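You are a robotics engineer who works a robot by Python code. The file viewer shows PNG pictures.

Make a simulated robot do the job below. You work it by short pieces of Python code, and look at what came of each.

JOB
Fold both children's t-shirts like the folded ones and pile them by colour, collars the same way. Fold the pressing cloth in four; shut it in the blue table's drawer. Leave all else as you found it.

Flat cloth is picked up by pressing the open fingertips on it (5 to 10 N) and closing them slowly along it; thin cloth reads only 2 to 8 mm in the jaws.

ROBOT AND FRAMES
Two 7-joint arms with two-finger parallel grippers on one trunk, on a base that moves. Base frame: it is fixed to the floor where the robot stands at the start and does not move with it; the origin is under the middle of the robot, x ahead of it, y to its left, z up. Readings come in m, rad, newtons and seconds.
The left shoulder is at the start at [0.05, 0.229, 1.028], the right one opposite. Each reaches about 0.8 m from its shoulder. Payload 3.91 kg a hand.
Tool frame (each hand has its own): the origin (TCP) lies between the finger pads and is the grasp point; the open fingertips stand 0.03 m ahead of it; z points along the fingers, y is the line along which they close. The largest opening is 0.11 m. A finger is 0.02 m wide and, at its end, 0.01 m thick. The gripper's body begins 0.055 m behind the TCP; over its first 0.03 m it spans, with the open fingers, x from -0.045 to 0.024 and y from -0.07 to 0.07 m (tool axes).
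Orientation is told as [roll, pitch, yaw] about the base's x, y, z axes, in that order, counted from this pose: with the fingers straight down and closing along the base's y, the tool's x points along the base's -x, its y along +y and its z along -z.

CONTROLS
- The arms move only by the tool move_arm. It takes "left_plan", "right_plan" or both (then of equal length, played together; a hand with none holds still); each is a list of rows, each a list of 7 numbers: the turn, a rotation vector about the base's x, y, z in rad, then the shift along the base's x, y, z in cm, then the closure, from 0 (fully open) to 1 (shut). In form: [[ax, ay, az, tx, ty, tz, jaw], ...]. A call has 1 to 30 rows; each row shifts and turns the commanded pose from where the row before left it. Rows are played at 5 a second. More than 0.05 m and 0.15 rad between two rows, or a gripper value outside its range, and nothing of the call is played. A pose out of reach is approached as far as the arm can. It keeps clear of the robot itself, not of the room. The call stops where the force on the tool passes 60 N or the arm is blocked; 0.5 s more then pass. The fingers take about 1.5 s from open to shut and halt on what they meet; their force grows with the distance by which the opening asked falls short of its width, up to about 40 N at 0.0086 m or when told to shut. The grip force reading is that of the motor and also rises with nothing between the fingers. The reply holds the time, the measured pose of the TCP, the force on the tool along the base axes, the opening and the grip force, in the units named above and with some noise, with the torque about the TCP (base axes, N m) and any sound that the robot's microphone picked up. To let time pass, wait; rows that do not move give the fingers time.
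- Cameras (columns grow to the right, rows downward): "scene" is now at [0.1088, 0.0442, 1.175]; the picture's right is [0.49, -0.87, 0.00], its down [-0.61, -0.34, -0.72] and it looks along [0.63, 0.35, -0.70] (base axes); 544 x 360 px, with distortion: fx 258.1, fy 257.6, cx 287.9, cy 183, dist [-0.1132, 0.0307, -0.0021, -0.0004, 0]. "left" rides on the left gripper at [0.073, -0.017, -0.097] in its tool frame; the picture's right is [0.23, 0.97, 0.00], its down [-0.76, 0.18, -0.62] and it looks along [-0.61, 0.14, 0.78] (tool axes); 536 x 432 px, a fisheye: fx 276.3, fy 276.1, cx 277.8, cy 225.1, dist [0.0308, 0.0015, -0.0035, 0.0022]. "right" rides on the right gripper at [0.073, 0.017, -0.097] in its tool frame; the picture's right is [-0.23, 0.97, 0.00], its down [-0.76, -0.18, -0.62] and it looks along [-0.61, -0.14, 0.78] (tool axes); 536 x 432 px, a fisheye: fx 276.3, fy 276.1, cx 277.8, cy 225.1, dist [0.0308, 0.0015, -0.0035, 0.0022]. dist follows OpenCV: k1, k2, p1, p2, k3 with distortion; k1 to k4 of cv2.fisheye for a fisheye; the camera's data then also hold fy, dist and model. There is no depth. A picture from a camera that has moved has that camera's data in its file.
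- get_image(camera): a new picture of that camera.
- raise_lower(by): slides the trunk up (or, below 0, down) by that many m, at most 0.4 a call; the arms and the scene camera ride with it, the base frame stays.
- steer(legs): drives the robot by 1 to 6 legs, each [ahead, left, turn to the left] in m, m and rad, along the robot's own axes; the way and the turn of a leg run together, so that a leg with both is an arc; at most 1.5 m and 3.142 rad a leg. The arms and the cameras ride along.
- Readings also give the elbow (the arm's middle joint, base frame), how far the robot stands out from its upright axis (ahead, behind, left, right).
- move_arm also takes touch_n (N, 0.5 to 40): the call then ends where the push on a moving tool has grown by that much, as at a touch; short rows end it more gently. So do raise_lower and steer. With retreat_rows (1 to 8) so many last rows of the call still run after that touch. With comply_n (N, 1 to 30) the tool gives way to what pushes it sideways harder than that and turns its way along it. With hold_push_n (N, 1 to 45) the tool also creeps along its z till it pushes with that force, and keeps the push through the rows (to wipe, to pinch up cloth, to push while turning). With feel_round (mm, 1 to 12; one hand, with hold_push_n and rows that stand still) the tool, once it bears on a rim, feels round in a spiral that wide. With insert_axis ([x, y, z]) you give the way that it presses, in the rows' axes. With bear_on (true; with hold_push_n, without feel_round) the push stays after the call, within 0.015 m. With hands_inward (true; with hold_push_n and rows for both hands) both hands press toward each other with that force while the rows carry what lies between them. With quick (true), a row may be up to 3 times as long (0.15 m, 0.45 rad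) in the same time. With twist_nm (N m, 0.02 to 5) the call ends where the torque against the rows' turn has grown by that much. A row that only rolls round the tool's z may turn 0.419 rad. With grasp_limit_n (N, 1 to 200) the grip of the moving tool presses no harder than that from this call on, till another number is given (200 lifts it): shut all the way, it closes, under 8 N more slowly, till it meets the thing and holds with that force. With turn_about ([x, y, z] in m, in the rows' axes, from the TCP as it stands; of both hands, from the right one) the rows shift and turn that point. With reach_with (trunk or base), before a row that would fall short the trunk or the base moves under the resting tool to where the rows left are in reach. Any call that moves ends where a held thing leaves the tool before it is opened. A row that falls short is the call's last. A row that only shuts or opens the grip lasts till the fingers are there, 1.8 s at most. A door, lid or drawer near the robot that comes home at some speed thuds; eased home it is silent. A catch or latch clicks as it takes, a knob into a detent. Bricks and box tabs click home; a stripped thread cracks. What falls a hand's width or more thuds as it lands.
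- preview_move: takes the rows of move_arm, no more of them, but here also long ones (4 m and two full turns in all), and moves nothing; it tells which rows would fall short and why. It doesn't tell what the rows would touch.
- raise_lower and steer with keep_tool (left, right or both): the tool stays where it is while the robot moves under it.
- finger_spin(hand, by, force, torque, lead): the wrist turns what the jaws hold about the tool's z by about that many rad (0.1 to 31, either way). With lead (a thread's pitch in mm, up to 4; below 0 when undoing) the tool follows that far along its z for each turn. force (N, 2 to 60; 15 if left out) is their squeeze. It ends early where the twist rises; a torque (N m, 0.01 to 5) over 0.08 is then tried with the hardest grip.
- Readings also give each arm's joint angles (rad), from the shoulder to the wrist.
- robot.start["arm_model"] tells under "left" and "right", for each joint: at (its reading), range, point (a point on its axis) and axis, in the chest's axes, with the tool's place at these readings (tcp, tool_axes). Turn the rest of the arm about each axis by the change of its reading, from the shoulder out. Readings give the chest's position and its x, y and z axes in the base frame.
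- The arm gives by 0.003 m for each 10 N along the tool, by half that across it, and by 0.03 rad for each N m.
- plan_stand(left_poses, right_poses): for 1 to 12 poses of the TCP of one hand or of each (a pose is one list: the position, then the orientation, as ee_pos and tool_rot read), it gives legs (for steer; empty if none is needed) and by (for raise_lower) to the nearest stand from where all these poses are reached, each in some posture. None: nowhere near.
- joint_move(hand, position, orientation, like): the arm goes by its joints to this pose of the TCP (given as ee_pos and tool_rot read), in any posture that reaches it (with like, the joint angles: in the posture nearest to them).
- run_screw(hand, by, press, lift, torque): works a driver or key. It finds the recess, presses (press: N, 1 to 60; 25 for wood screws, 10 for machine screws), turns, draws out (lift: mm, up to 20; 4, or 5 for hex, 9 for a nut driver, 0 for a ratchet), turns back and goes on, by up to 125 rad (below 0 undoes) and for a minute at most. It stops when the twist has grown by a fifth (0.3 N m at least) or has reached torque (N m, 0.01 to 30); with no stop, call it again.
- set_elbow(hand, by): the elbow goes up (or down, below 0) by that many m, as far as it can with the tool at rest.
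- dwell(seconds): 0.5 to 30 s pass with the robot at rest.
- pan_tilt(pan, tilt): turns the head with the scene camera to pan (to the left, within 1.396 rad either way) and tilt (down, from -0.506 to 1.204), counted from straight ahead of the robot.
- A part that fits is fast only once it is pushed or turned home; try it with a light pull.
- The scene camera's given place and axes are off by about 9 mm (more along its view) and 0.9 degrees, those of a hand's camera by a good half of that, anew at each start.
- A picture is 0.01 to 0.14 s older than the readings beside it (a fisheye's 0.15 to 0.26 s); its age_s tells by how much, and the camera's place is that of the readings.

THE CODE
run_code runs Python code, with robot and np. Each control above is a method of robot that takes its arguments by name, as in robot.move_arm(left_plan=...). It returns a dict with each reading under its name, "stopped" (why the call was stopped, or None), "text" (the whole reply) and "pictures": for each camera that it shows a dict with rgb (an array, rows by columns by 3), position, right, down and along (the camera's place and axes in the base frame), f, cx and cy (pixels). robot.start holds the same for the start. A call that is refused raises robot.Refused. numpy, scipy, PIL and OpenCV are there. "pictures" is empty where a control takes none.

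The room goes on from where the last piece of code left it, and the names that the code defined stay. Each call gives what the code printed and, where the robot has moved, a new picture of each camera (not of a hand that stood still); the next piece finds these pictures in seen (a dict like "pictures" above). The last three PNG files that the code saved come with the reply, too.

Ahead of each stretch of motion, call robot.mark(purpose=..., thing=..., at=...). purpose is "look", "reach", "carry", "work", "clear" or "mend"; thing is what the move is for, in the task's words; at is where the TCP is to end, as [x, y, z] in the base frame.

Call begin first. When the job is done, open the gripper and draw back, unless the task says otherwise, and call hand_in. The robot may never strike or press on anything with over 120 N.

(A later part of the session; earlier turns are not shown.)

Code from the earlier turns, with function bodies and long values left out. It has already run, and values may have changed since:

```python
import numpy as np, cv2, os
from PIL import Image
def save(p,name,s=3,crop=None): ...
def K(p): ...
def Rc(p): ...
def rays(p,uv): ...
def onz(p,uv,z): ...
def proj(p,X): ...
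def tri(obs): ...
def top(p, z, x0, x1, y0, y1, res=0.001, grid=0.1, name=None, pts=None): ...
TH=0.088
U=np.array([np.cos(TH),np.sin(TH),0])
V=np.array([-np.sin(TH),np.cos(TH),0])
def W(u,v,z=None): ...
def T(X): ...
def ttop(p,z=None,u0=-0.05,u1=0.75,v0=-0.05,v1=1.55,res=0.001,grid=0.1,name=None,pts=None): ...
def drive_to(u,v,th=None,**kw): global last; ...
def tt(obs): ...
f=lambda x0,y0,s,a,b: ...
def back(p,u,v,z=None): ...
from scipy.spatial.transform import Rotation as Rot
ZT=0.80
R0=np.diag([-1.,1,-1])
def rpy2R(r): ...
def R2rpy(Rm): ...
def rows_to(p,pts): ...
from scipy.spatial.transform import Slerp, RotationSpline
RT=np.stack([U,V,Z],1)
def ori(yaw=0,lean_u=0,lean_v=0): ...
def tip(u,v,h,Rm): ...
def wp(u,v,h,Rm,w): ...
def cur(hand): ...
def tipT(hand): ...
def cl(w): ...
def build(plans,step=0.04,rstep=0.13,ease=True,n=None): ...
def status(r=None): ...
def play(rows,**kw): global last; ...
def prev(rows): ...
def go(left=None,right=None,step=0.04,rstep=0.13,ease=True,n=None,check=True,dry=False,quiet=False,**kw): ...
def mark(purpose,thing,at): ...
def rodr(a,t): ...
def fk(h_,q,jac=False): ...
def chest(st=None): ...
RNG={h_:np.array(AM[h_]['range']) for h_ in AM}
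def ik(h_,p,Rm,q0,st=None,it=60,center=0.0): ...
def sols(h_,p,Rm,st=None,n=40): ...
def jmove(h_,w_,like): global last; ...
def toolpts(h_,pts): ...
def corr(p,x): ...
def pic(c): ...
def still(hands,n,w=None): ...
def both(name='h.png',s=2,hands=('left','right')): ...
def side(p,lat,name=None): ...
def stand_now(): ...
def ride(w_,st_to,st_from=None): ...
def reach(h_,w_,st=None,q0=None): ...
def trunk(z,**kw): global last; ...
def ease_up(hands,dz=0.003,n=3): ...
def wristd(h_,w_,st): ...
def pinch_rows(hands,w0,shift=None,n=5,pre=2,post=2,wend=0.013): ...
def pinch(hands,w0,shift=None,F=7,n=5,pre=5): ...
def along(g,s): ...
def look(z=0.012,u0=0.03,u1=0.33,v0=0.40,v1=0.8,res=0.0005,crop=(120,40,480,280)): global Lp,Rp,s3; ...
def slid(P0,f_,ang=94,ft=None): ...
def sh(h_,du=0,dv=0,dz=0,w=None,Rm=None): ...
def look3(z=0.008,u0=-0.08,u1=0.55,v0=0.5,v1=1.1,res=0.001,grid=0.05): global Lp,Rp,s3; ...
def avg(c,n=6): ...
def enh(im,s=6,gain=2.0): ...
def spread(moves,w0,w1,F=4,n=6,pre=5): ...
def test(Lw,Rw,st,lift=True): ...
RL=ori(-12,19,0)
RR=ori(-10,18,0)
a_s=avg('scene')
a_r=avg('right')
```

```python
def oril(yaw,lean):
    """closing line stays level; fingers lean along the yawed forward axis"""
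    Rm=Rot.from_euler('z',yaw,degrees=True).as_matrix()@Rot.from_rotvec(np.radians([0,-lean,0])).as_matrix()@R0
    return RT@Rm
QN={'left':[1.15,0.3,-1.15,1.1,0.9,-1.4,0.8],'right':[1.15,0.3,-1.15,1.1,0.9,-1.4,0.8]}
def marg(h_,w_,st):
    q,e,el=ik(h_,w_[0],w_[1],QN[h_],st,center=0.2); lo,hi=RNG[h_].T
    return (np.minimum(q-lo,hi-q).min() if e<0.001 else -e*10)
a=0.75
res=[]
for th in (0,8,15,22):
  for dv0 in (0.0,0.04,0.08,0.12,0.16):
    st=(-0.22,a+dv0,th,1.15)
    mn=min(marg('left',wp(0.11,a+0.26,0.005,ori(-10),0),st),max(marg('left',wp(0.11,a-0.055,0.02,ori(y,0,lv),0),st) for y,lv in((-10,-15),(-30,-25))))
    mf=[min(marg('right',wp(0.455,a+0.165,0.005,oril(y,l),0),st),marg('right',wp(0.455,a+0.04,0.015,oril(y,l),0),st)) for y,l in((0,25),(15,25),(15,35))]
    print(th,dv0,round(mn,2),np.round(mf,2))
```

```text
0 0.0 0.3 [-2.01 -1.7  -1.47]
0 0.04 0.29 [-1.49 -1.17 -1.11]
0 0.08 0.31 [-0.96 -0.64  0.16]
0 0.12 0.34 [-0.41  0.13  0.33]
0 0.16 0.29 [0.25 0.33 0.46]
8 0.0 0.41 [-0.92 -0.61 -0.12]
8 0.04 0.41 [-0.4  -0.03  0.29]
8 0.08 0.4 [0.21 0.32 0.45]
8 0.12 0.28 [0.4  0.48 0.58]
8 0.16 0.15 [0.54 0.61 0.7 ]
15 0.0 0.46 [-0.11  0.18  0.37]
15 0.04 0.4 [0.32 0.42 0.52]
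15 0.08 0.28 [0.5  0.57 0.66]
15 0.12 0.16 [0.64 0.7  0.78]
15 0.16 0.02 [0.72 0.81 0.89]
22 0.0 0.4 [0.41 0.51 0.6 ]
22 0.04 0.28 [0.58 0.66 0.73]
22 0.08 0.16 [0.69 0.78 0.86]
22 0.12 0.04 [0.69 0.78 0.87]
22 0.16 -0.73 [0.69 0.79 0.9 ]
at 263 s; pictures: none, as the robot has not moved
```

```python
mark('mend','yellow t-shirt',tip(0.495,0.69,0.012,ori(-3,36,0)))
drive_to(-0.22,0.765,TH+np.radians(1),keep_tool='both'); status()
Ra=ori(-8,38,0); Rb=ori(-3,36,0)
PR=[(0.425,0.565,0.18),(0.455,0.575,0.135),(0.485,0.635,0.06),(0.495,0.695,0.014)]
go(left=[wp(p[0]+d,p[1]+0.171,p[2],R_,0) for p,d,R_ in zip(PR,(0.018,0.015,0.01,0.007),(Ra,Ra,Rb,Rb))],right=[wp(*p,R_,0) for p,R_ in zip(PR,(Ra,Ra,Rb,Rb))],step=0.035)
a_s=avg('scene'); save(a_s,'s.png',3,(130,40,460,290))
```

```text
[0.007302538439689997, -0.003557290761905156, 0.19545329251994328] None [-0.2199  0.768   0.    ] 0.115
t 265.7 stopped: None base [-0.2199  0.768 ] 1.5 chest z 1.15
  left tip [0.4    0.7914 0.195 ] w 0.0043 gf 4.6 F [-0.2, -1.0, -0.7] q [1.34, 0.176, -1.154, 1.401, 0.73, -1.595, 0.815]
  right tip [0.3844 0.6186 0.1958] w 0.0041 gf 4.1 F [-0.6, 0.7, -0.4] q [1.269, 0.593, -1.077, 1.712, 0.845, -1.576, 1.129]
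t 269.4 stopped: None base [-0.2198  0.7681] 1.5 chest z 1.1489
  left tip [0.5015 0.8663 0.0143] w 0.0042 gf 4.6 F [-0.1, -0.9, -0.2] q [1.15, 0.105, -1.197, 0.764, 0.653, -0.977, 0.672]
  right tip [0.4939 0.6946 0.0149] w 0.0041 gf 4.5 F [-0.3, 0.4, 0.4] q [1.141, 0.134, -1.225, 0.852, 0.623, -1.03, 0.881]
  * left joints allow a turn about the tool's z of [3.84, -2.793]
  * right joints allow a turn about the tool's z of [2.793, -4.189]
at 270 s; pictures: scene, right, left, s.png
```

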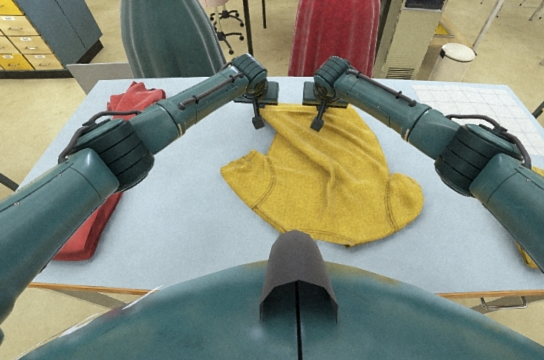

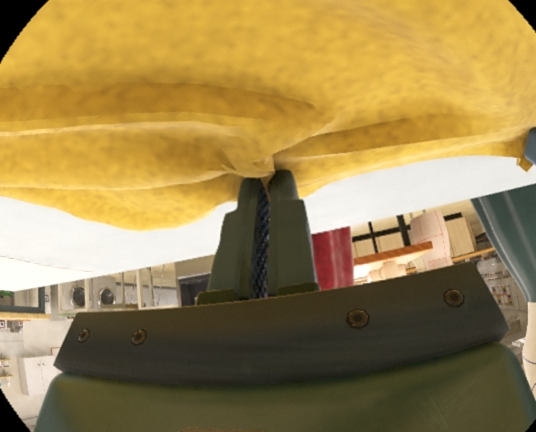

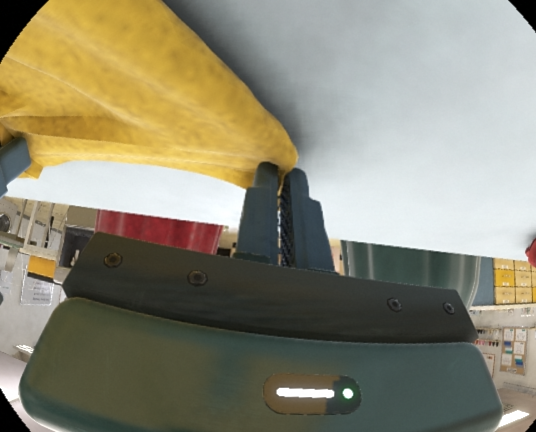

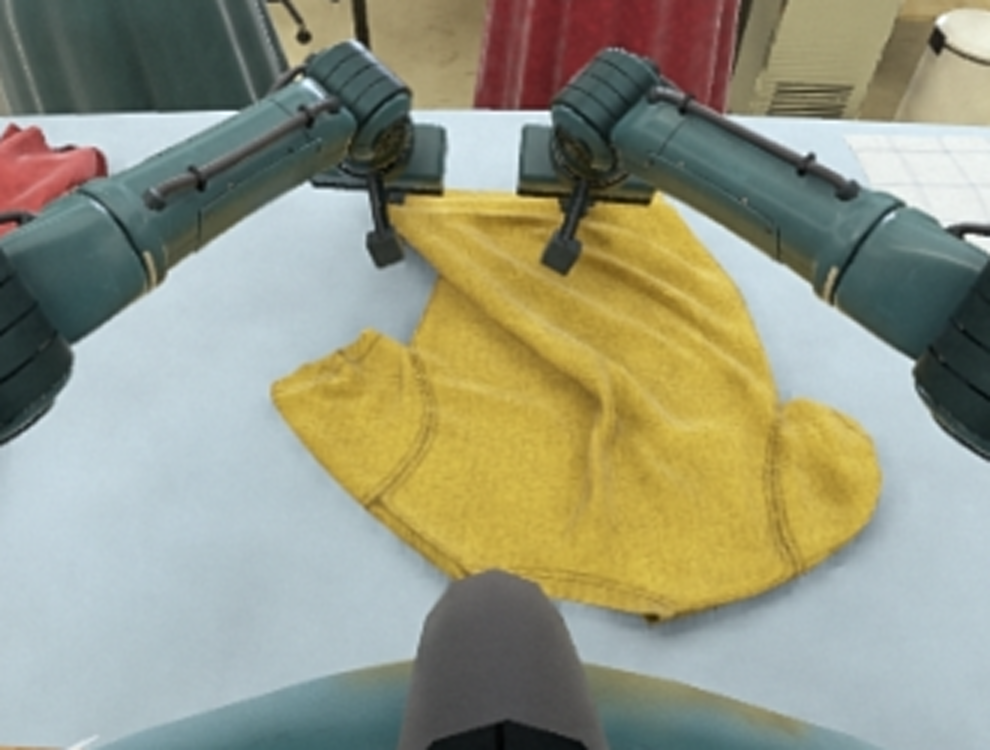

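```python
ttop(a_s,ZT+0.008,-0.05,0.62,0.38,1.05,res=0.0007,grid=0.05,name='t.png')
a_r=avg('right'); Image.fromarray(enh(a_r['rgb'][60:280,0:330],3,2.0)).save('r.png')
```

```text
at 270 s; pictures: t.png, r.png
```

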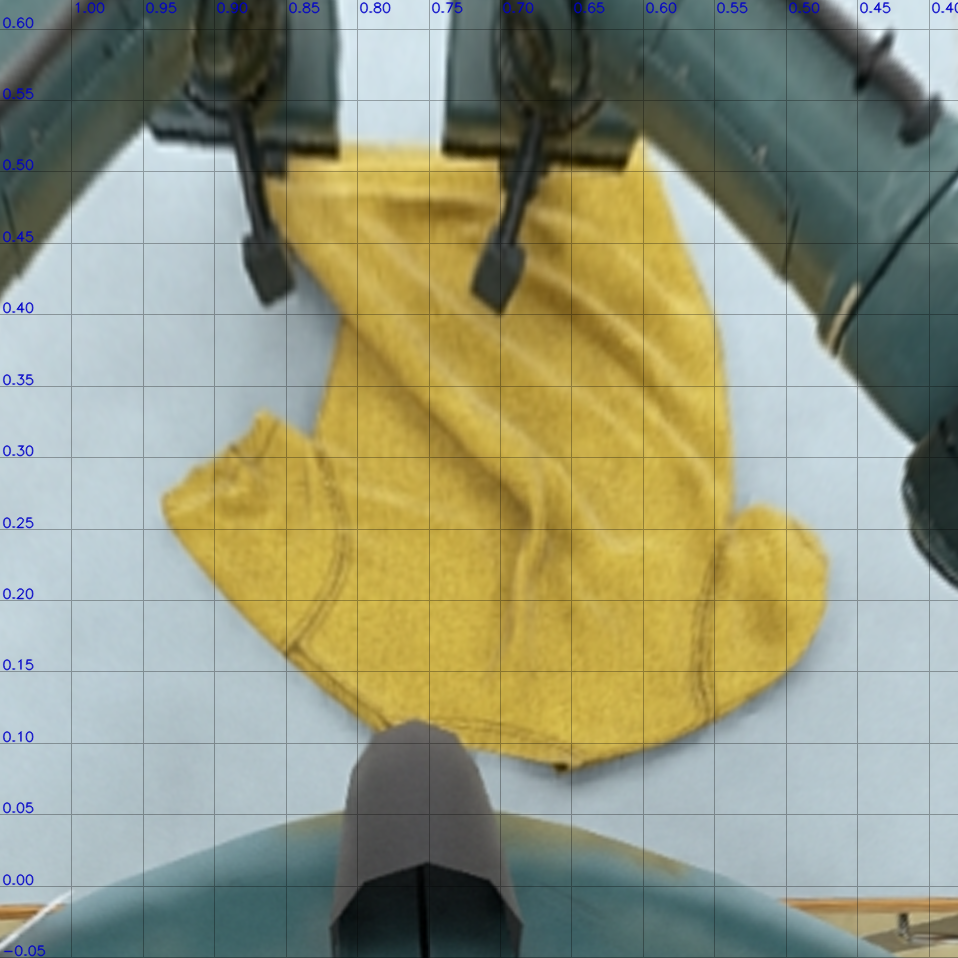

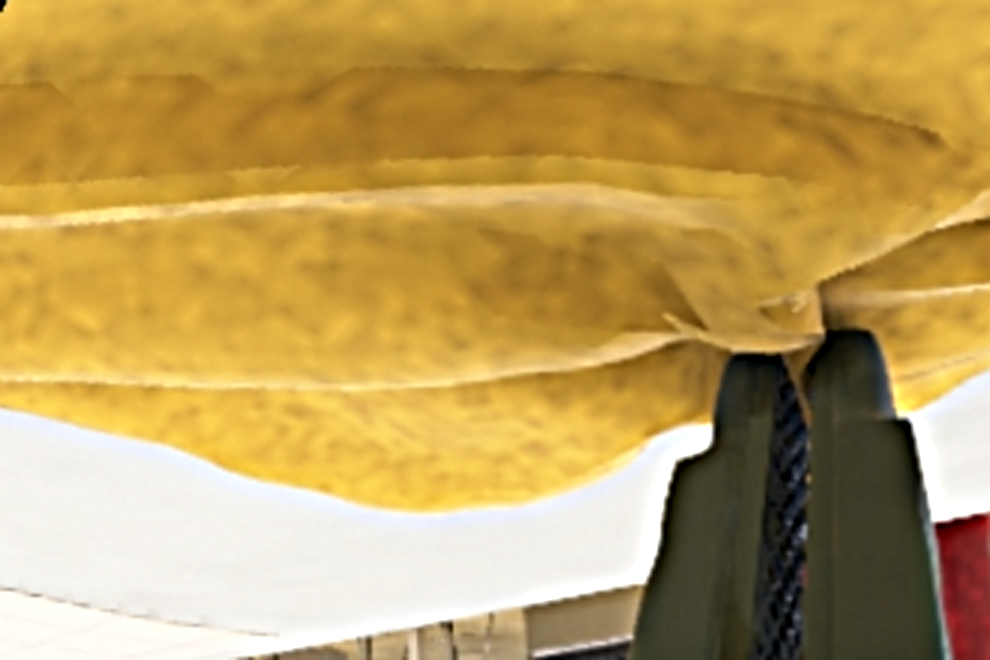

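```python
mark('clear','yellow t-shirt',tip(0.38,0.6,0.13,ori(0,15,0)))
go(left=[sh('left',0,0,0,0.035),wp(0.49,0.865,0.05,ori(-3,32,0),0.04),wp(0.40,0.87,0.13,ori(0,15,0),0.04)],right=[sh('right',0,0,0,0.035),wp(0.487,0.69,0.05,ori(-3,32,0),0.04),wp(0.44,0.56,0.11,ori(0,18,0),0.04)],step=0.04)
a_s=avg('scene'); a_r=avg('right'); a_l=avg('left')
ttop(a_s,ZT+0.008,-0.05,0.62,0.38,1.05,res=0.0007,grid=0.05,name='t.png')
Image.fromarray(enh(a_r['rgb'][0:280,160:536],3,1.8)).save('r.png')
```

```text
t 272.3 stopped: None base [-0.2198  0.7681] 1.5 chest z 1.1507
  left tip [0.4    0.8703 0.129 ] w 0.039 gf 0.1 F [0.5, 0.1, -0.5] q [1.276, 0.251, -1.072, 1.182, 0.944, -1.641, 0.747]
  right tip [0.4394 0.5604 0.1101] w 0.0389 gf 0.0 F [-0.6, 0.4, -0.1] q [1.253, 0.485, -1.073, 1.148, 0.998, -1.484, 0.557]
  * left joints allow a turn about the tool's z of [3.84, -2.793]
  * right joints allow a turn about the tool's z of [3.316, -3.665]
at 272 s; pictures: scene, right, left, t.png, r.png
```

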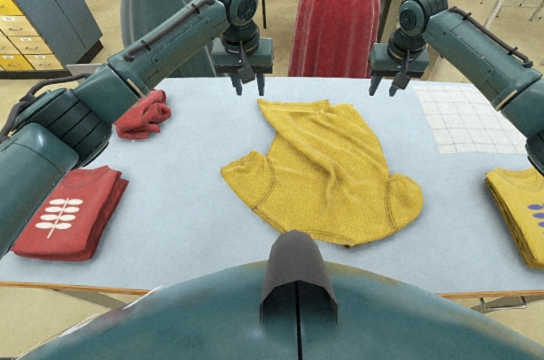

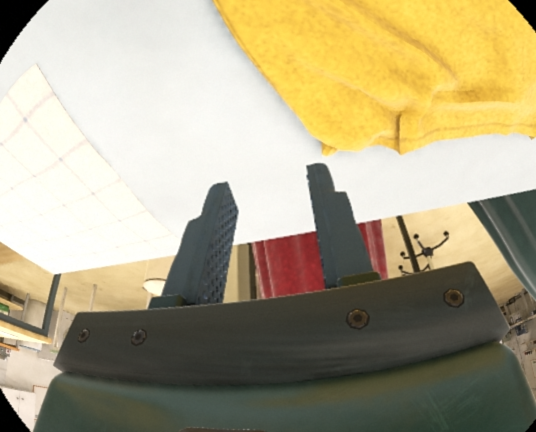

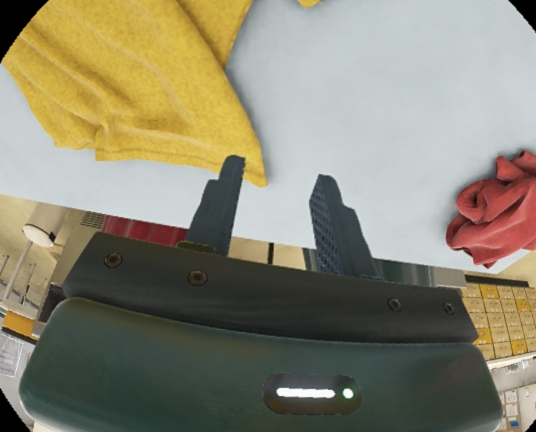

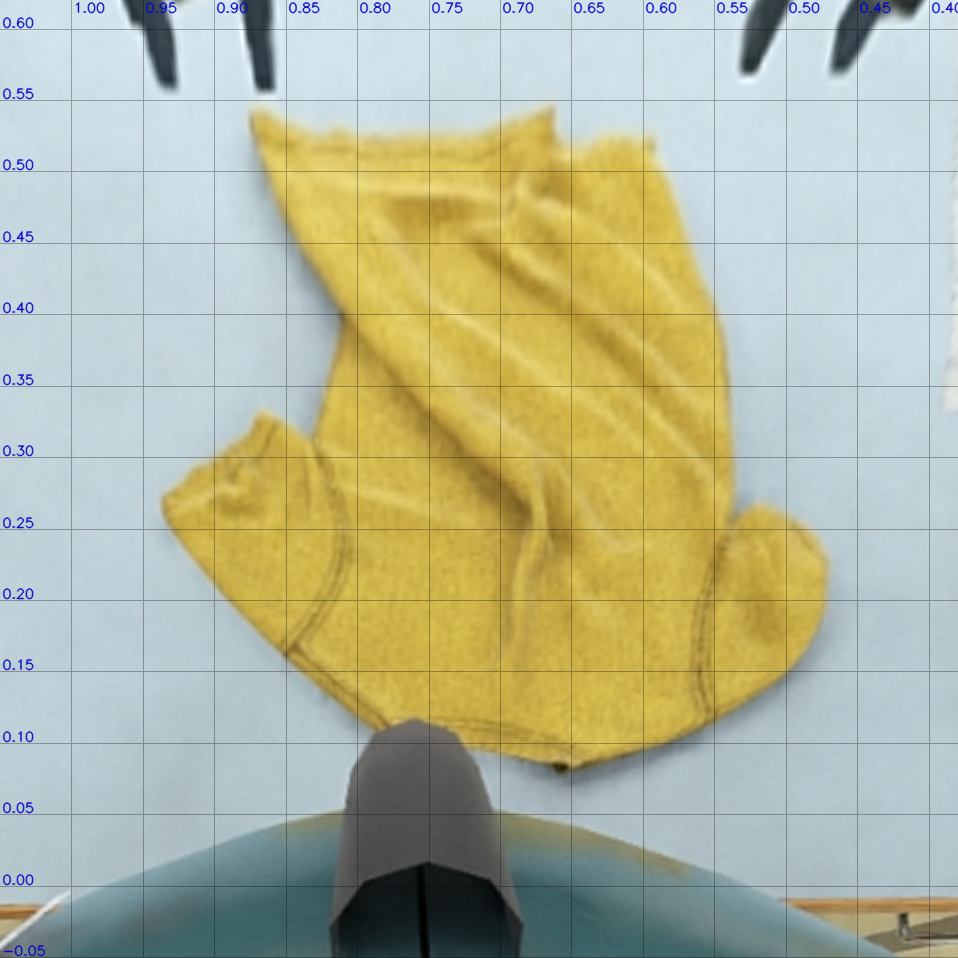

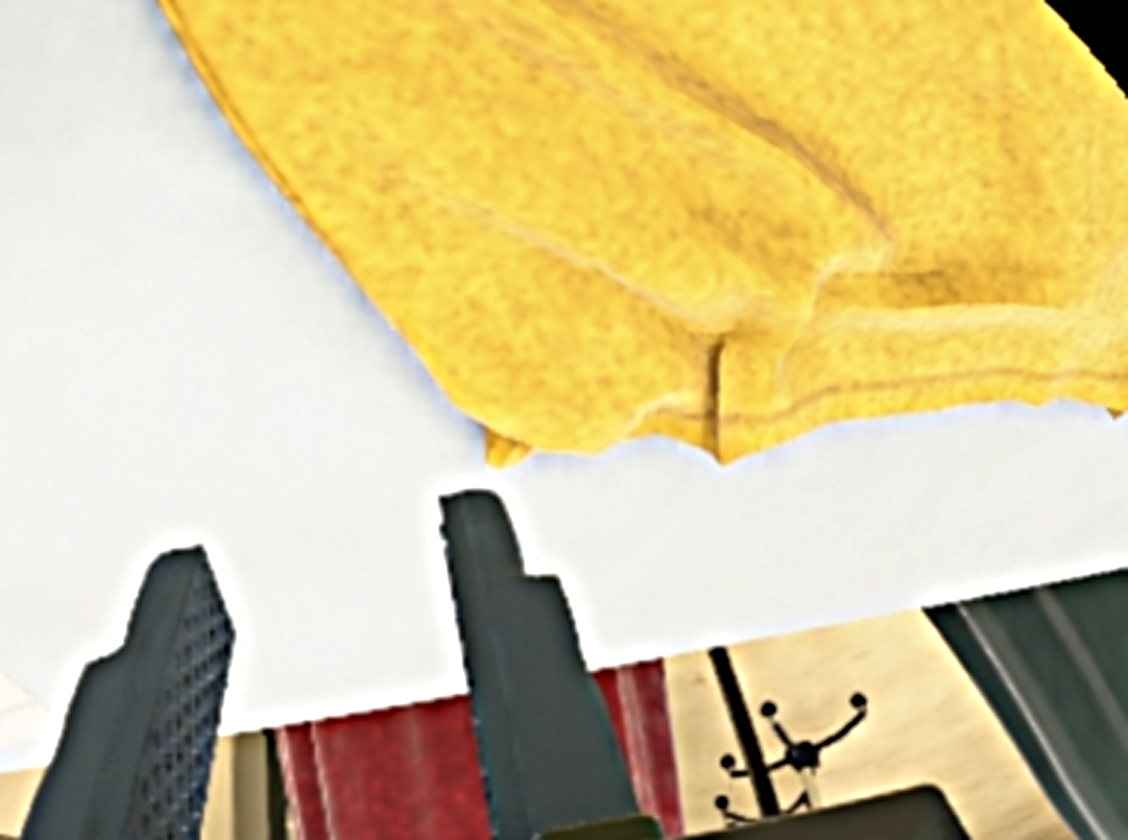

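```python
print(T(onz(a_r,[f(160,0,3,495,462),f(160,0,3,450,400),f(160,0,3,530,448),f(160,0,3,720,460)],ZT+0.005)))
RR=oril(-5,30)
mark('mend','yellow t-shirt',tip(0.505,0.595,0.03,RR))
go(left=[wp(0.27,0.85,0.10,ori(-10,7,0),0.04),wp(0.18,0.832,0.03,ori(-20),0.035)],right=[wp(0.475,0.58,0.075,oril(-3,25),0.035),wp(0.50,0.592,0.035,RR,0.03)],step=0.04)
a_r=avg('right'); Image.fromarray(enh(a_r['rgb'][60:260,170:470],4,2.0)).save('r.png')
ttop(a_r,ZT+0.005,0.42,0.58,0.52,0.74,res=0.00025,grid=0.02,name='t.png')
```

```text
[[0.5203 0.6021 0.805 ]
 [0.4917 0.5908 0.805 ]
 [0.5169 0.6139 0.805 ]
 [0.5359 0.6811 0.805 ]]
t 274.5 stopped: None base [-0.2198  0.7681] 1.5 chest z 1.15
  left tip [0.1805 0.8316 0.0303] w 0.036 gf 0.0 F [0.2, -0.1, 0.0] q [1.033, 0.426, -1.271, 1.841, 1.115, -1.745, 0.93]
  right tip [0.5011 0.5916 0.0349] w 0.0289 gf 0.0 F [-0.5, -0.2, 0.0] q [1.171, 0.295, -1.129, 0.862, 0.764, -1.122, 0.677]
  * left joints allow a turn about the tool's z of [4.014, -2.269]
  * right joints allow a turn about the tool's z of [2.967, -3.84]
at 275 s; pictures: scene, right, left, r.png, t.png
```

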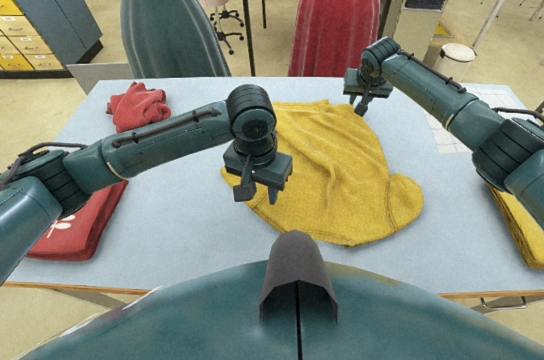

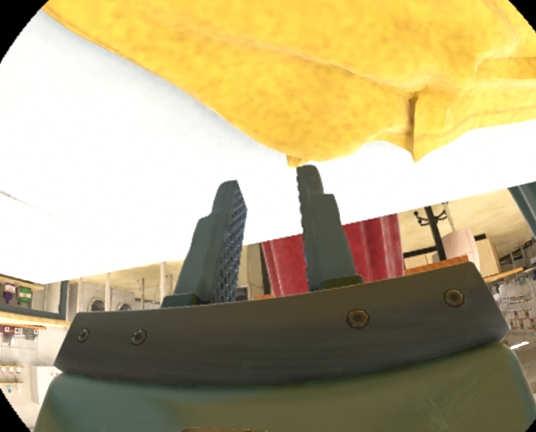

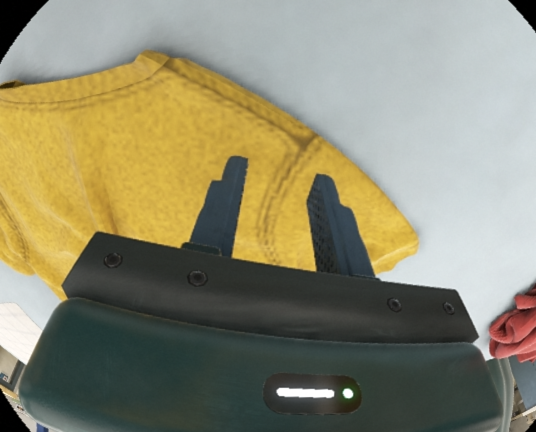

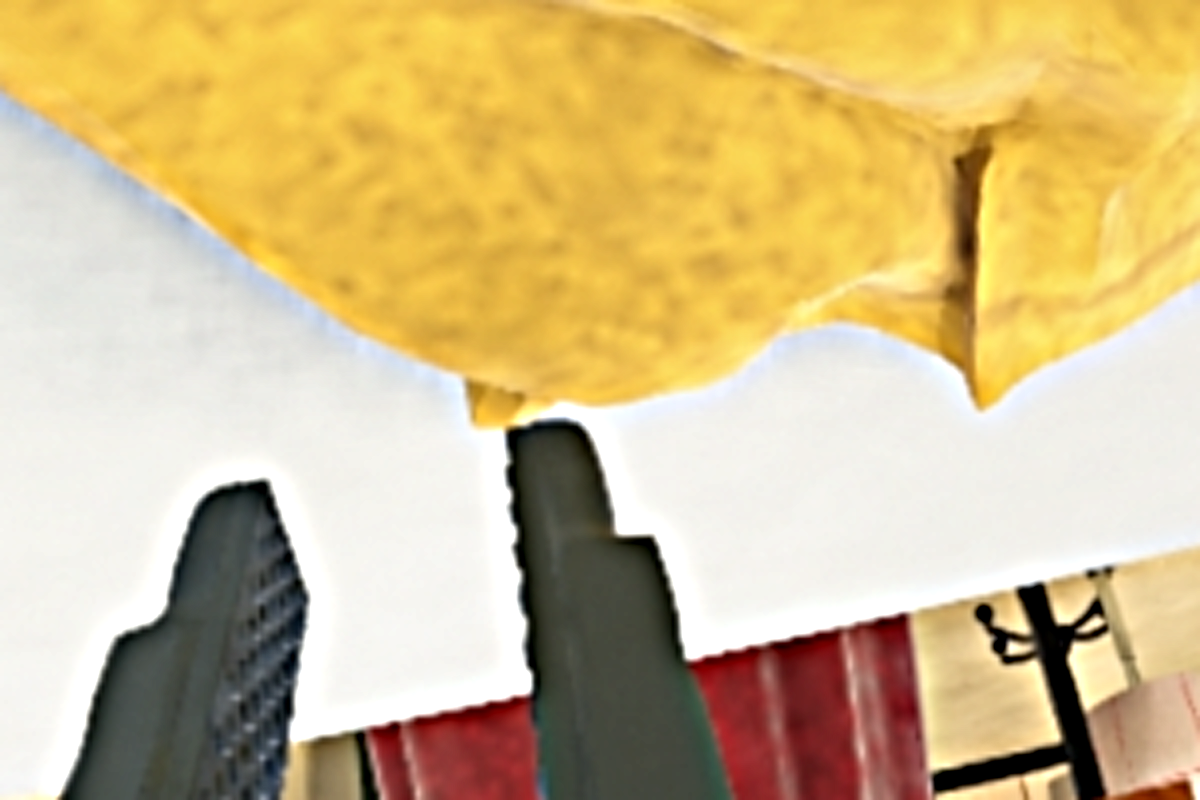

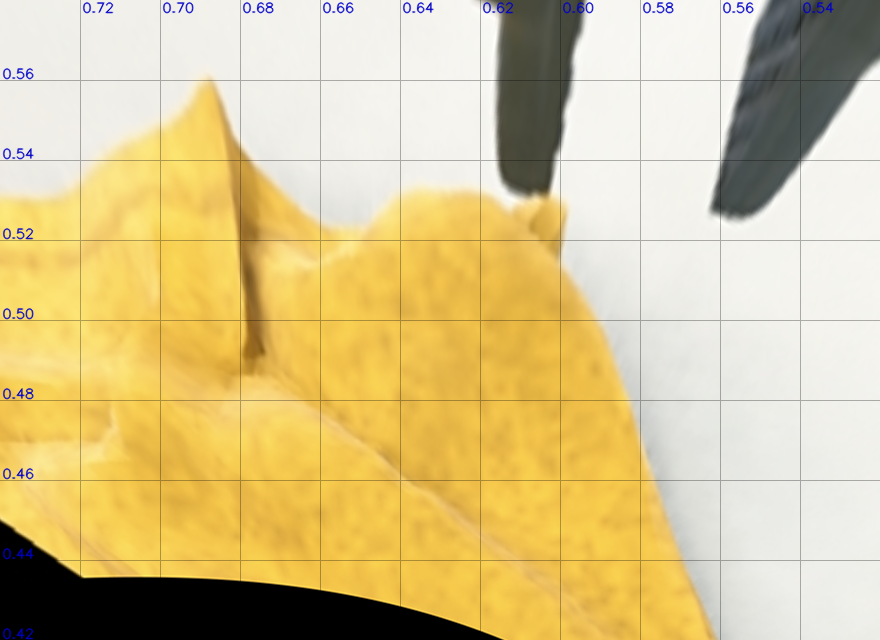

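```python
mark('mend','yellow t-shirt',tip(0.505,0.52,0.008,RR))
go(left=[wp(0.18,0.831,0.011,ori(-20),0.035)],right=[wp(0.521,0.602,0.015,RR,0.0)],n=5)
rows={'left_plan':[[0,0,0,0,0,0,cl(0.035)]]*4,'right_plan':[[0,0,0,0,0,0,1.0]]*4}
n=9
dl=(-0.105*U+0.008*V)*100/n; dr=(-0.012*U-0.085*V)*100/n
rows['left_plan']=rows['left_plan']+[[0,0,0,*map(float,dl),cl(0.035)]]*n
rows['right_plan']=rows['right_plan']+[[0,0,0,*map(float,dr),1.0]]*n
play(rows,hold_push_n=5); status()
a_s=avg('scene'); a_r=avg('right')
ttop(a_s,ZT+0.008,-0.05,0.62,0.38,1.05,res=0.0007,grid=0.05,name='t.png')
Image.fromarray(enh(a_r['rgb'][20:260,170:530],3,2.0)).save('r.png')
```

```text
t 275.9 stopped: None base [-0.2199  0.768 ] 1.5 chest z 1.15
  left tip [0.1802 0.8317 0.0107] w 0.036 gf 0.0 F [0.3, -0.2, -0.1] q [1.004, 0.426, -1.293, 1.819, 1.079, -1.709, 0.915]
  right tip [0.5205 0.6015 0.0155] w 0.0 gf 31.3 F [-0.5, -0.1, 0.3] q [1.206, 0.15, -1.119, 0.571, 0.785, -1.014, 0.562]
  * left joints allow a turn about the tool's z of [4.014, -2.269]
  * right joints allow a turn about the tool's z of [2.618, -3.665]
t 279.4 stopped: None base [-0.2198  0.7681] 1.5 chest z 1.1498
  left tip [0.0762 0.8389 0.0045] w 0.033 gf 0.9 F [2.6, -1.2, 6.2] q [0.873, 0.511, -1.351, 2.18, 0.979, -1.77, 1.175]
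  right tip [0.5145 0.5181 0.0082] w 0.0 gf 31.0 F [-1.3, 2.1, 6.0] q [1.147, 0.335, -1.059, 0.686, 0.824, -0.995, 0.452]
  * left joints allow a turn about the tool's z of [4.363, -1.92]
  * right joints allow a turn about the tool's z of [2.793, -3.491]
at 279 s; pictures: scene, right, left, t.png, r.png
```

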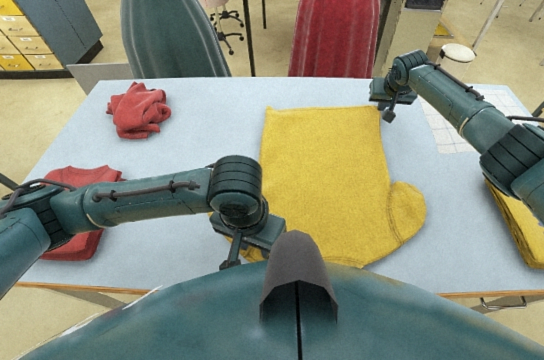

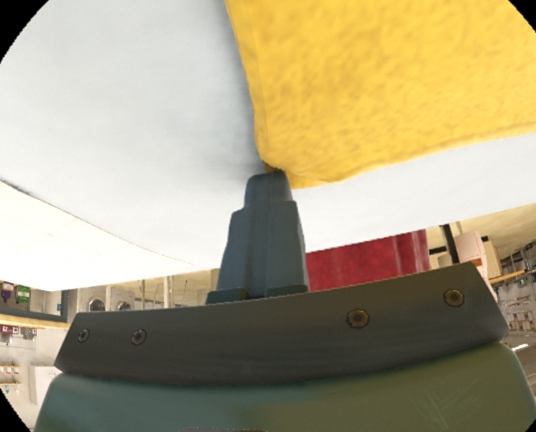

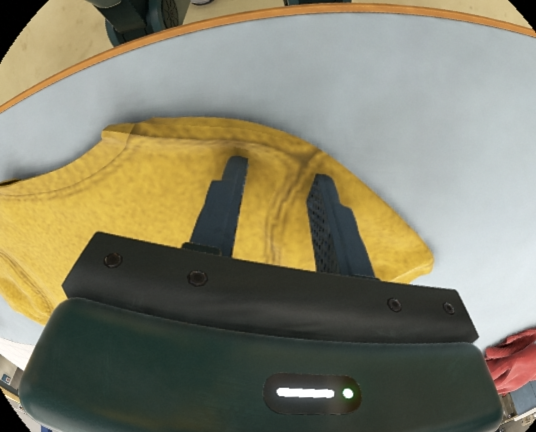

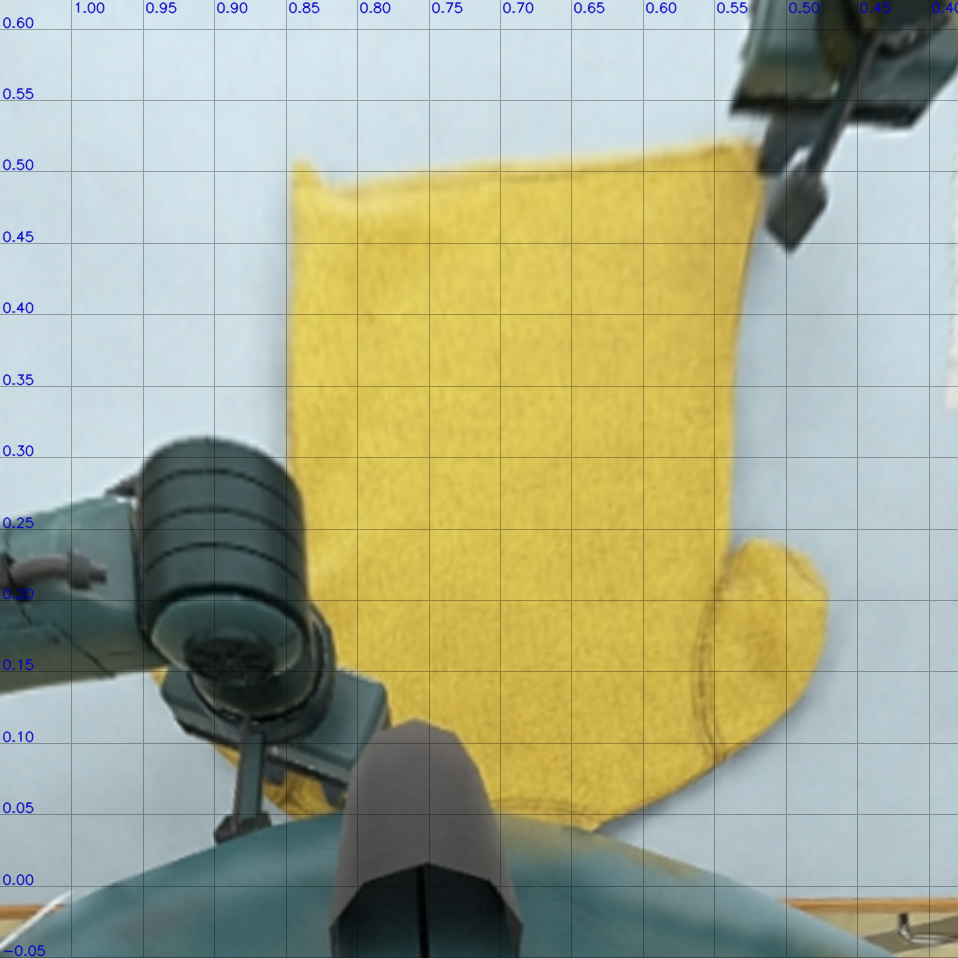

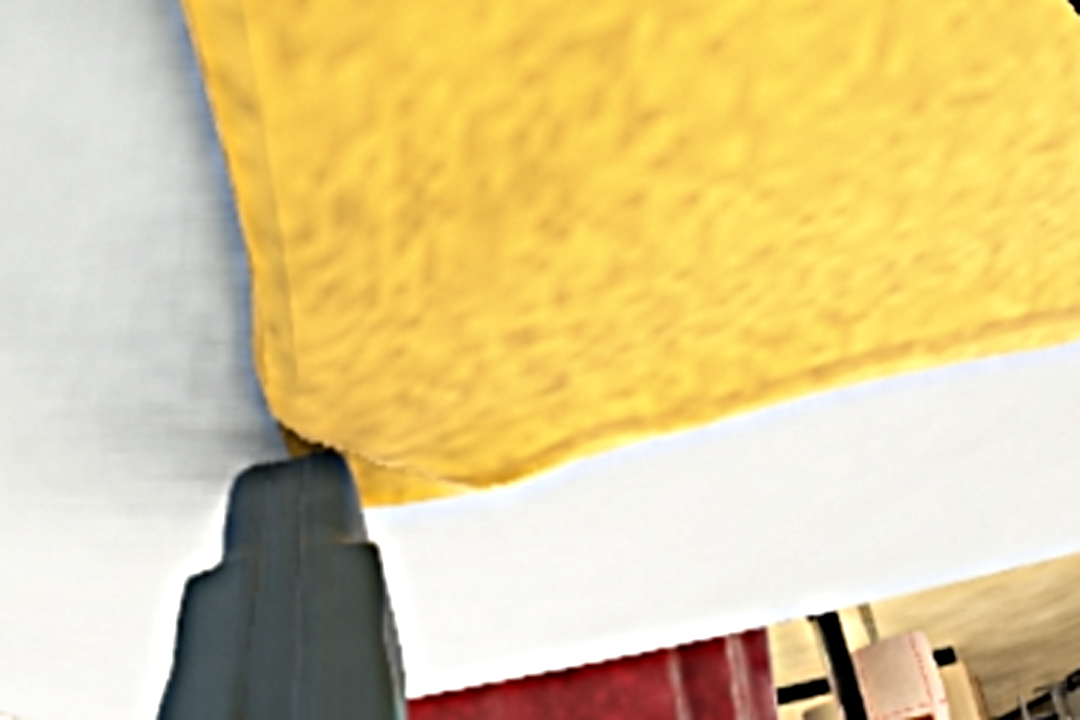

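```python
a_l=avg('left'); print(T(onz(a_l,[(432,262),(318,147),(104,128)],ZT+0.005)))
st=(-0.22,0.765,17,1.15)
mark('reach','yellow t-shirt',tip(0.40,0.72,0.10,oril(10,25)))
go(left=[sh('left',0,0,0.04),ride(wp(0.09,0.99,0.10,ori(-5),0.035),st)],right=[sh('right',0,0,0.04,0.02),ride(wp(0.42,0.70,0.11,oril(10,22),0.035),st)],step=0.04,quiet=True)
drive_to(st[0],st[1],TH+np.radians(st[2])); status()
a_s=avg('scene'); a_r=avg('right'); a_l=avg('left')
Image.fromarray(np.hstack([ttop(p_,ZT+0.006,-0.05,0.58,0.42,1.02,res=0.0009,grid=0.05) for p_ in (a_l,a_s,a_r)])).save('t.png')
```

```text
[[0.1561 0.9487 0.805 ]
 [0.0596 0.8613 0.805 ]
 [0.0311 0.7489 0.805 ]]
[-0.0006528225912602085, -0.003037492384200454, 0.2697059728390361] None [-0.2196  0.7657  0.    ] 0.375
t 282.9 stopped: None base [-0.2196  0.7657] 16.4 chest z 1.1508
  left tip [0.0883 0.9897 0.0973] w 0.0358 gf 0.0 F [0.3, -0.2, -0.2] q [1.218, 0.707, -1.299, 2.143, 1.374, -1.754, 1.002]
  right tip [0.4199 0.6975 0.1066] w 0.0362 gf 0.0 F [-0.3, -0.1, 0.1] q [1.098, 0.684, -0.991, 1.553, 0.915, -1.557, 0.794]
at 283 s; pictures: scene, right, left
```

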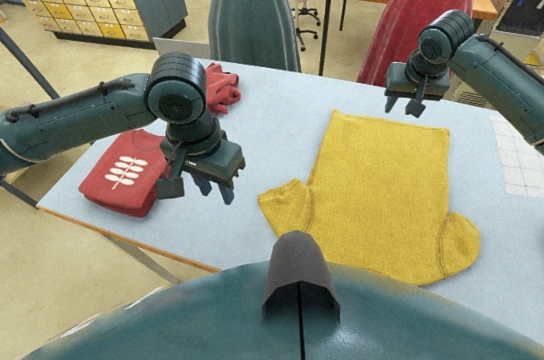

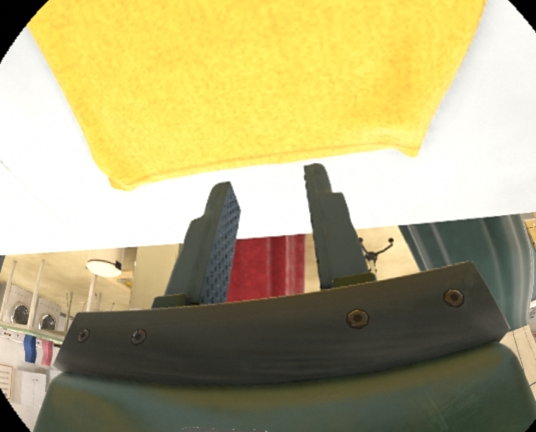

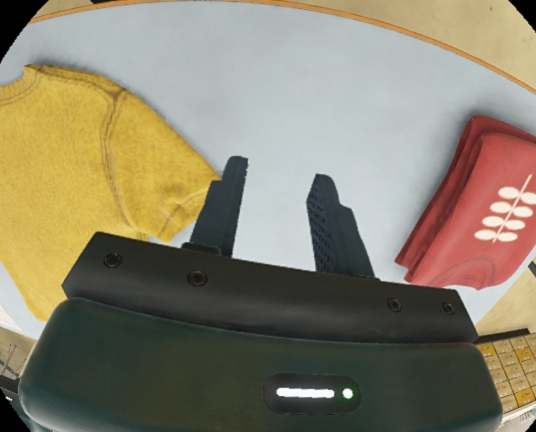

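```python
ttop(a_s,ZT+0.006,-0.05,0.58,0.42,1.02,res=0.0006,grid=0.05,name='t1.png')
Image.fromarray(np.hstack([ttop(a_l,ZT+0.006,-0.02,0.33,0.68,1.02,res=0.0006,grid=0.05),ttop(a_r,ZT+0.006,0.23,0.58,0.48,0.90,res=0.0006,grid=0.05)])).save('t2.png')
```

```text
at 283 s; pictures: t1.png, t2.png
```

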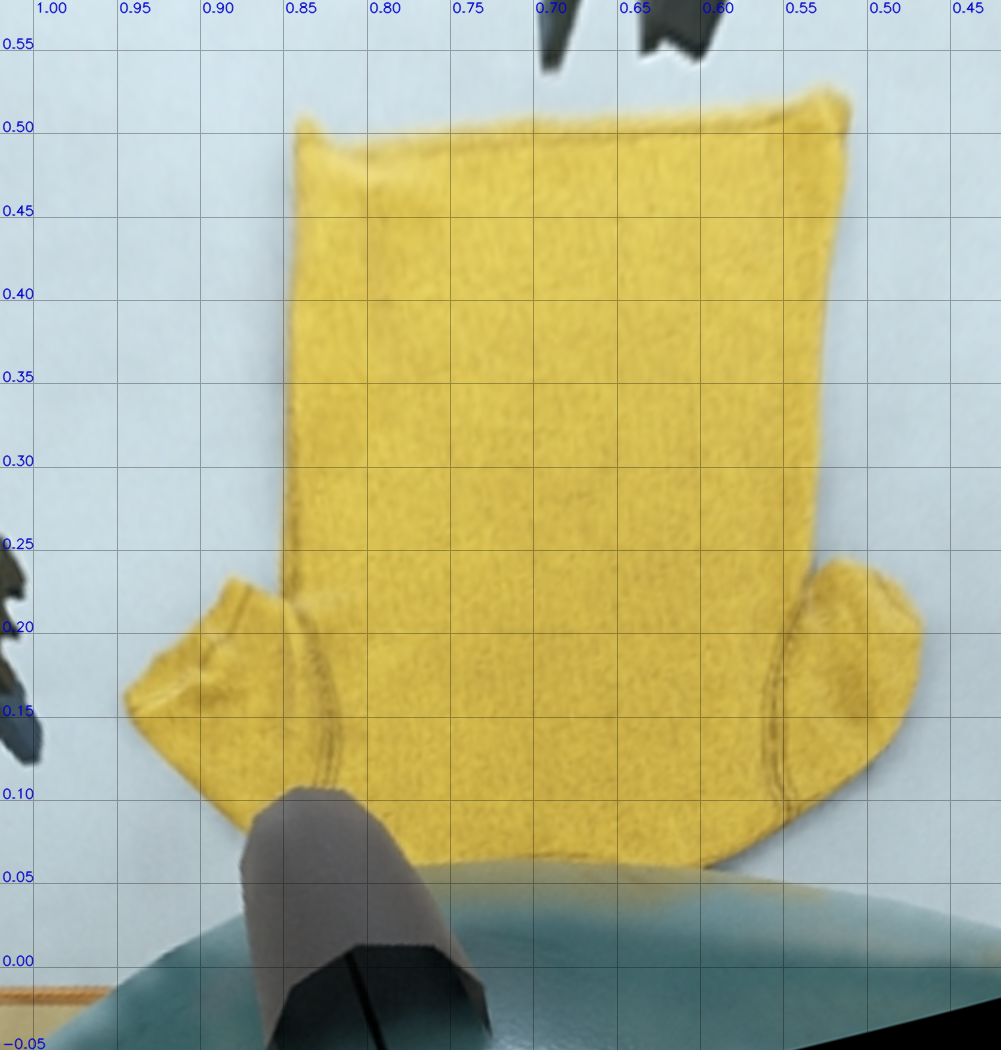

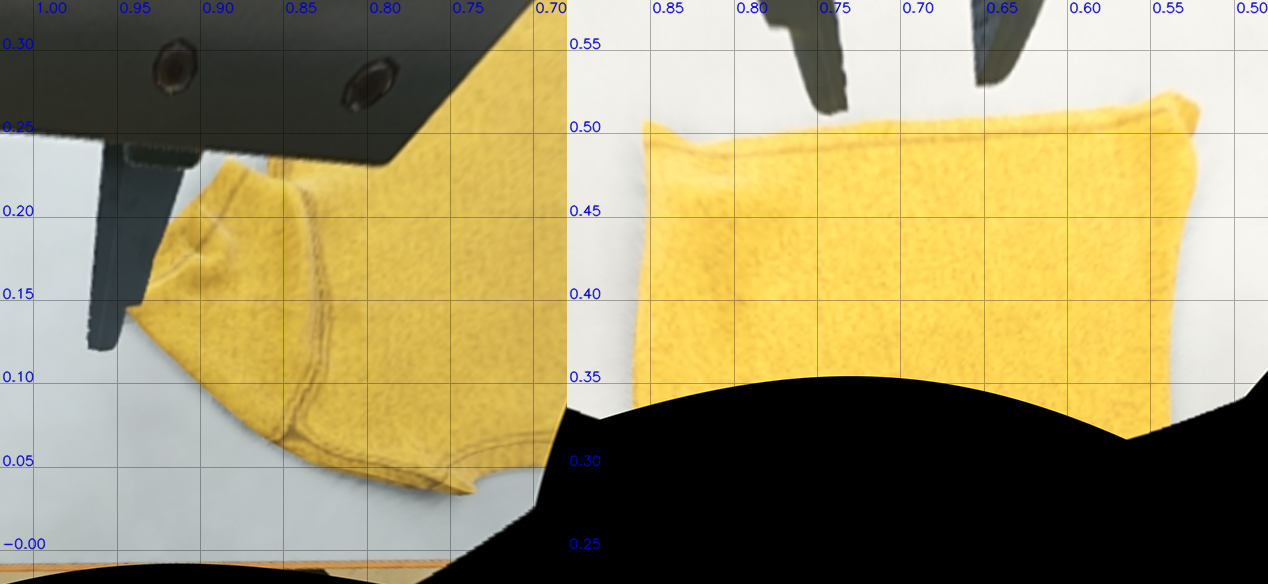

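```python
RF=oril(8,26); RN=ori(-5)
print(reach('right',wp(0.488,0.838,0.006,RF,0.03)), reach('left',wp(0.157,0.668,0.015,ori(-15,0,-12),0)), reach('left',wp(0.157,0.615,0.02,ori(-15,0,-20),0)))
mark('reach','yellow t-shirt',tip(0.157,0.928,0.006,RN))
go(left=[wp(0.145,0.938,0.05,RN,0.03),wp(0.157,0.929,0.014,RN,0.03)],right=[wp(0.475,0.82,0.06,RF,0.03),wp(0.487,0.838,0.02,RF,0.03)],step=0.035)
a_r=avg('right',3); a_l=avg('left',3)
Image.fromarray(np.hstack([ttop(a_l,ZT+0.006,0.08,0.24,0.85,1.0,res=0.0003,grid=0.02),ttop(a_r,ZT+0.008,0.40,0.56,0.76,0.91,res=0.0003,grid=0.02)])).save('t2.png')
```

```text
err 0.0000 q [ 1.16  0.14 -1.14  0.75  0.72 -1.16  0.77] margin 0.54 err 0.0000 q [ 1.17 -0.21 -1.56  1.37  1.23 -1.38  1.01] margin 0.20 err 0.0001 q [ 1.11 -0.28 -1.52  1.28  1.21 -1.28  0.98] margin 0.12
t 284.9 stopped: None base [-0.2196  0.7657] 16.4 chest z 1.1508
  left tip [0.1569 0.9296 0.0135] w 0.0298 gf 0.1 F [0.6, 0.0, -0.3] q [1.126, 0.424, -1.419, 1.782, 1.171, -1.616, 0.937]
  right tip [0.4867 0.8382 0.0194] w 0.0302 gf 0.1 F [-0.4, -0.2, 0.1] q [1.154, 0.148, -1.093, 0.796, 0.688, -1.215, 0.756]
  * left joints allow a turn about the tool's z of [4.014, -2.269]
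  * right joints allow a turn about the tool's z of [2.618, -3.84]
at 285 s; pictures: scene, right, left, t2.png
```

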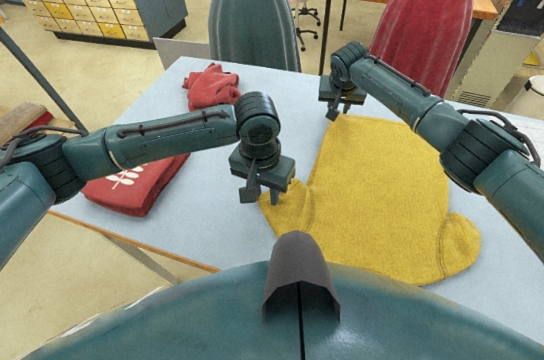

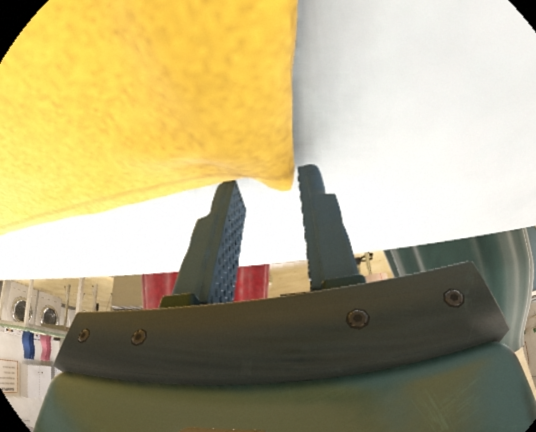

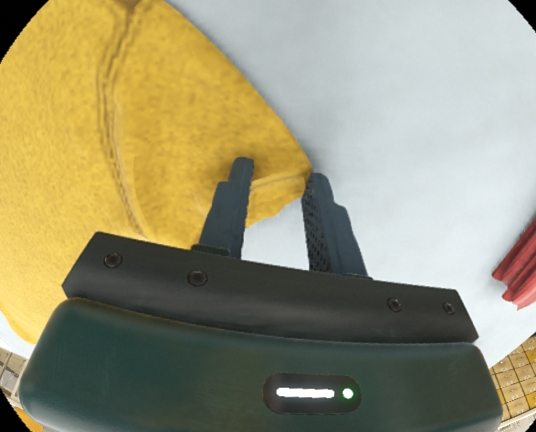

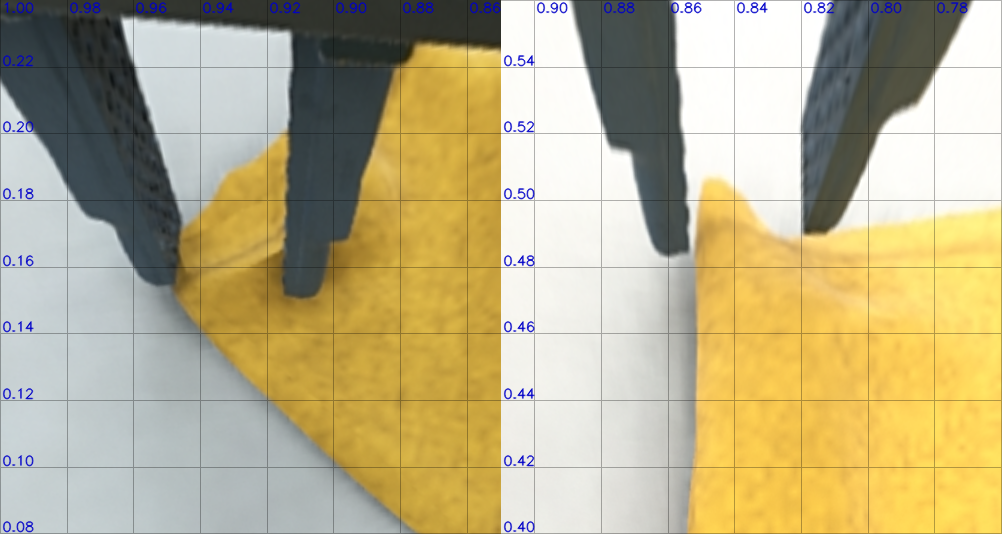

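```python
go(left=[wp(0.157,0.929,0.009,RN,0.03)],right=[wp(0.474,0.837,0.013,RF,0.03)],n=2,quiet=True)
pinch(['left','right'],0.03,F=6,pre=3)
def arc(p0,p1,H,Ra,Rb,k=6,w=0):
    """from tip point p0 to p1 (u,v,h) on a half ellipse of height H"""
    p0=np.array(p0,float);p1=np.array(p1,float); sl=Slerp([0,1],Rot.from_matrix(np.array([Ra,Rb]))); out=[]
    for a_ in np.linspace(0,np.pi,k+1)[1:]:
        s=(1-np.cos(a_))/2; p=p0+(p1-p0)*s; p[2]+=H*np.sin(a_)
        out.append(wp(*p,sl(s).as_matrix(),w))
    return out
pl_=tipT('left'); pr_=tipT('right')
Lw=arc((pl_[0],pl_[1]-0.004,0.008),(0.154,0.668,0.017),0.10,RN,ori(-12,0,-10)); Rw=arc((pr_[0],pr_[1]-0.004,0.01),(pr_[0]+0.003,0.747,0.017),0.042,RF,oril(5,24))
mark('work','yellow t-shirt',Lw[-1][0])
go(left=Lw,right=Rw,step=0.03)
a_s=avg('scene',3); ttop(a_s,ZT+0.01,-0.05,0.58,0.42,1.02,res=0.0007,grid=0.05,name='t1.png')
```

```text
t 293.5 stopped: None base [-0.2195  0.7657] 16.4 chest z 1.1505
  left tip [0.1577 0.9281 0.0046] w 0.0022 gf 39.7 F [0.3, 0.0, 5.2] q [1.108, 0.422, -1.426, 1.77, 1.148, -1.595, 0.934]
  right tip [0.4796 0.8379 0.0073] w 0.0052 gf 6.6 F [-1.1, -0.9, 6.4] q [1.119, 0.159, -1.091, 0.827, 0.667, -1.203, 0.789]
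  * left_mean force [-0.01, 0.01, 5.41]
  * right_mean force [-0.79, -0.82, 5.32]
  * left joints allow a turn about the tool's z of [4.014, -2.269]
  * right joints allow a turn about the tool's z of [2.793, -4.014]
t 296.5 stopped: None base [-0.2195  0.7657] 16.4 chest z 1.1498
  left tip [0.1536 0.668  0.0128] w 0.0022 gf 40.0 F [0.3, -0.4, -0.1] q [1.093, -0.232, -1.485, 1.356, 1.126, -1.492, 1.049]
  right tip [0.4824 0.7466 0.0136] w 0.0049 gf 6.1 F [-0.4, -0.3, 0.6] q [1.054, 0.394, -1.016, 1.063, 0.712, -1.3, 0.761]
  * left joints allow a turn about the tool's z of [4.014, -2.094]
  * right joints allow a turn about the tool's z of [2.269, -4.014]
at 297 s; pictures: scene, right, left, t1.png
```

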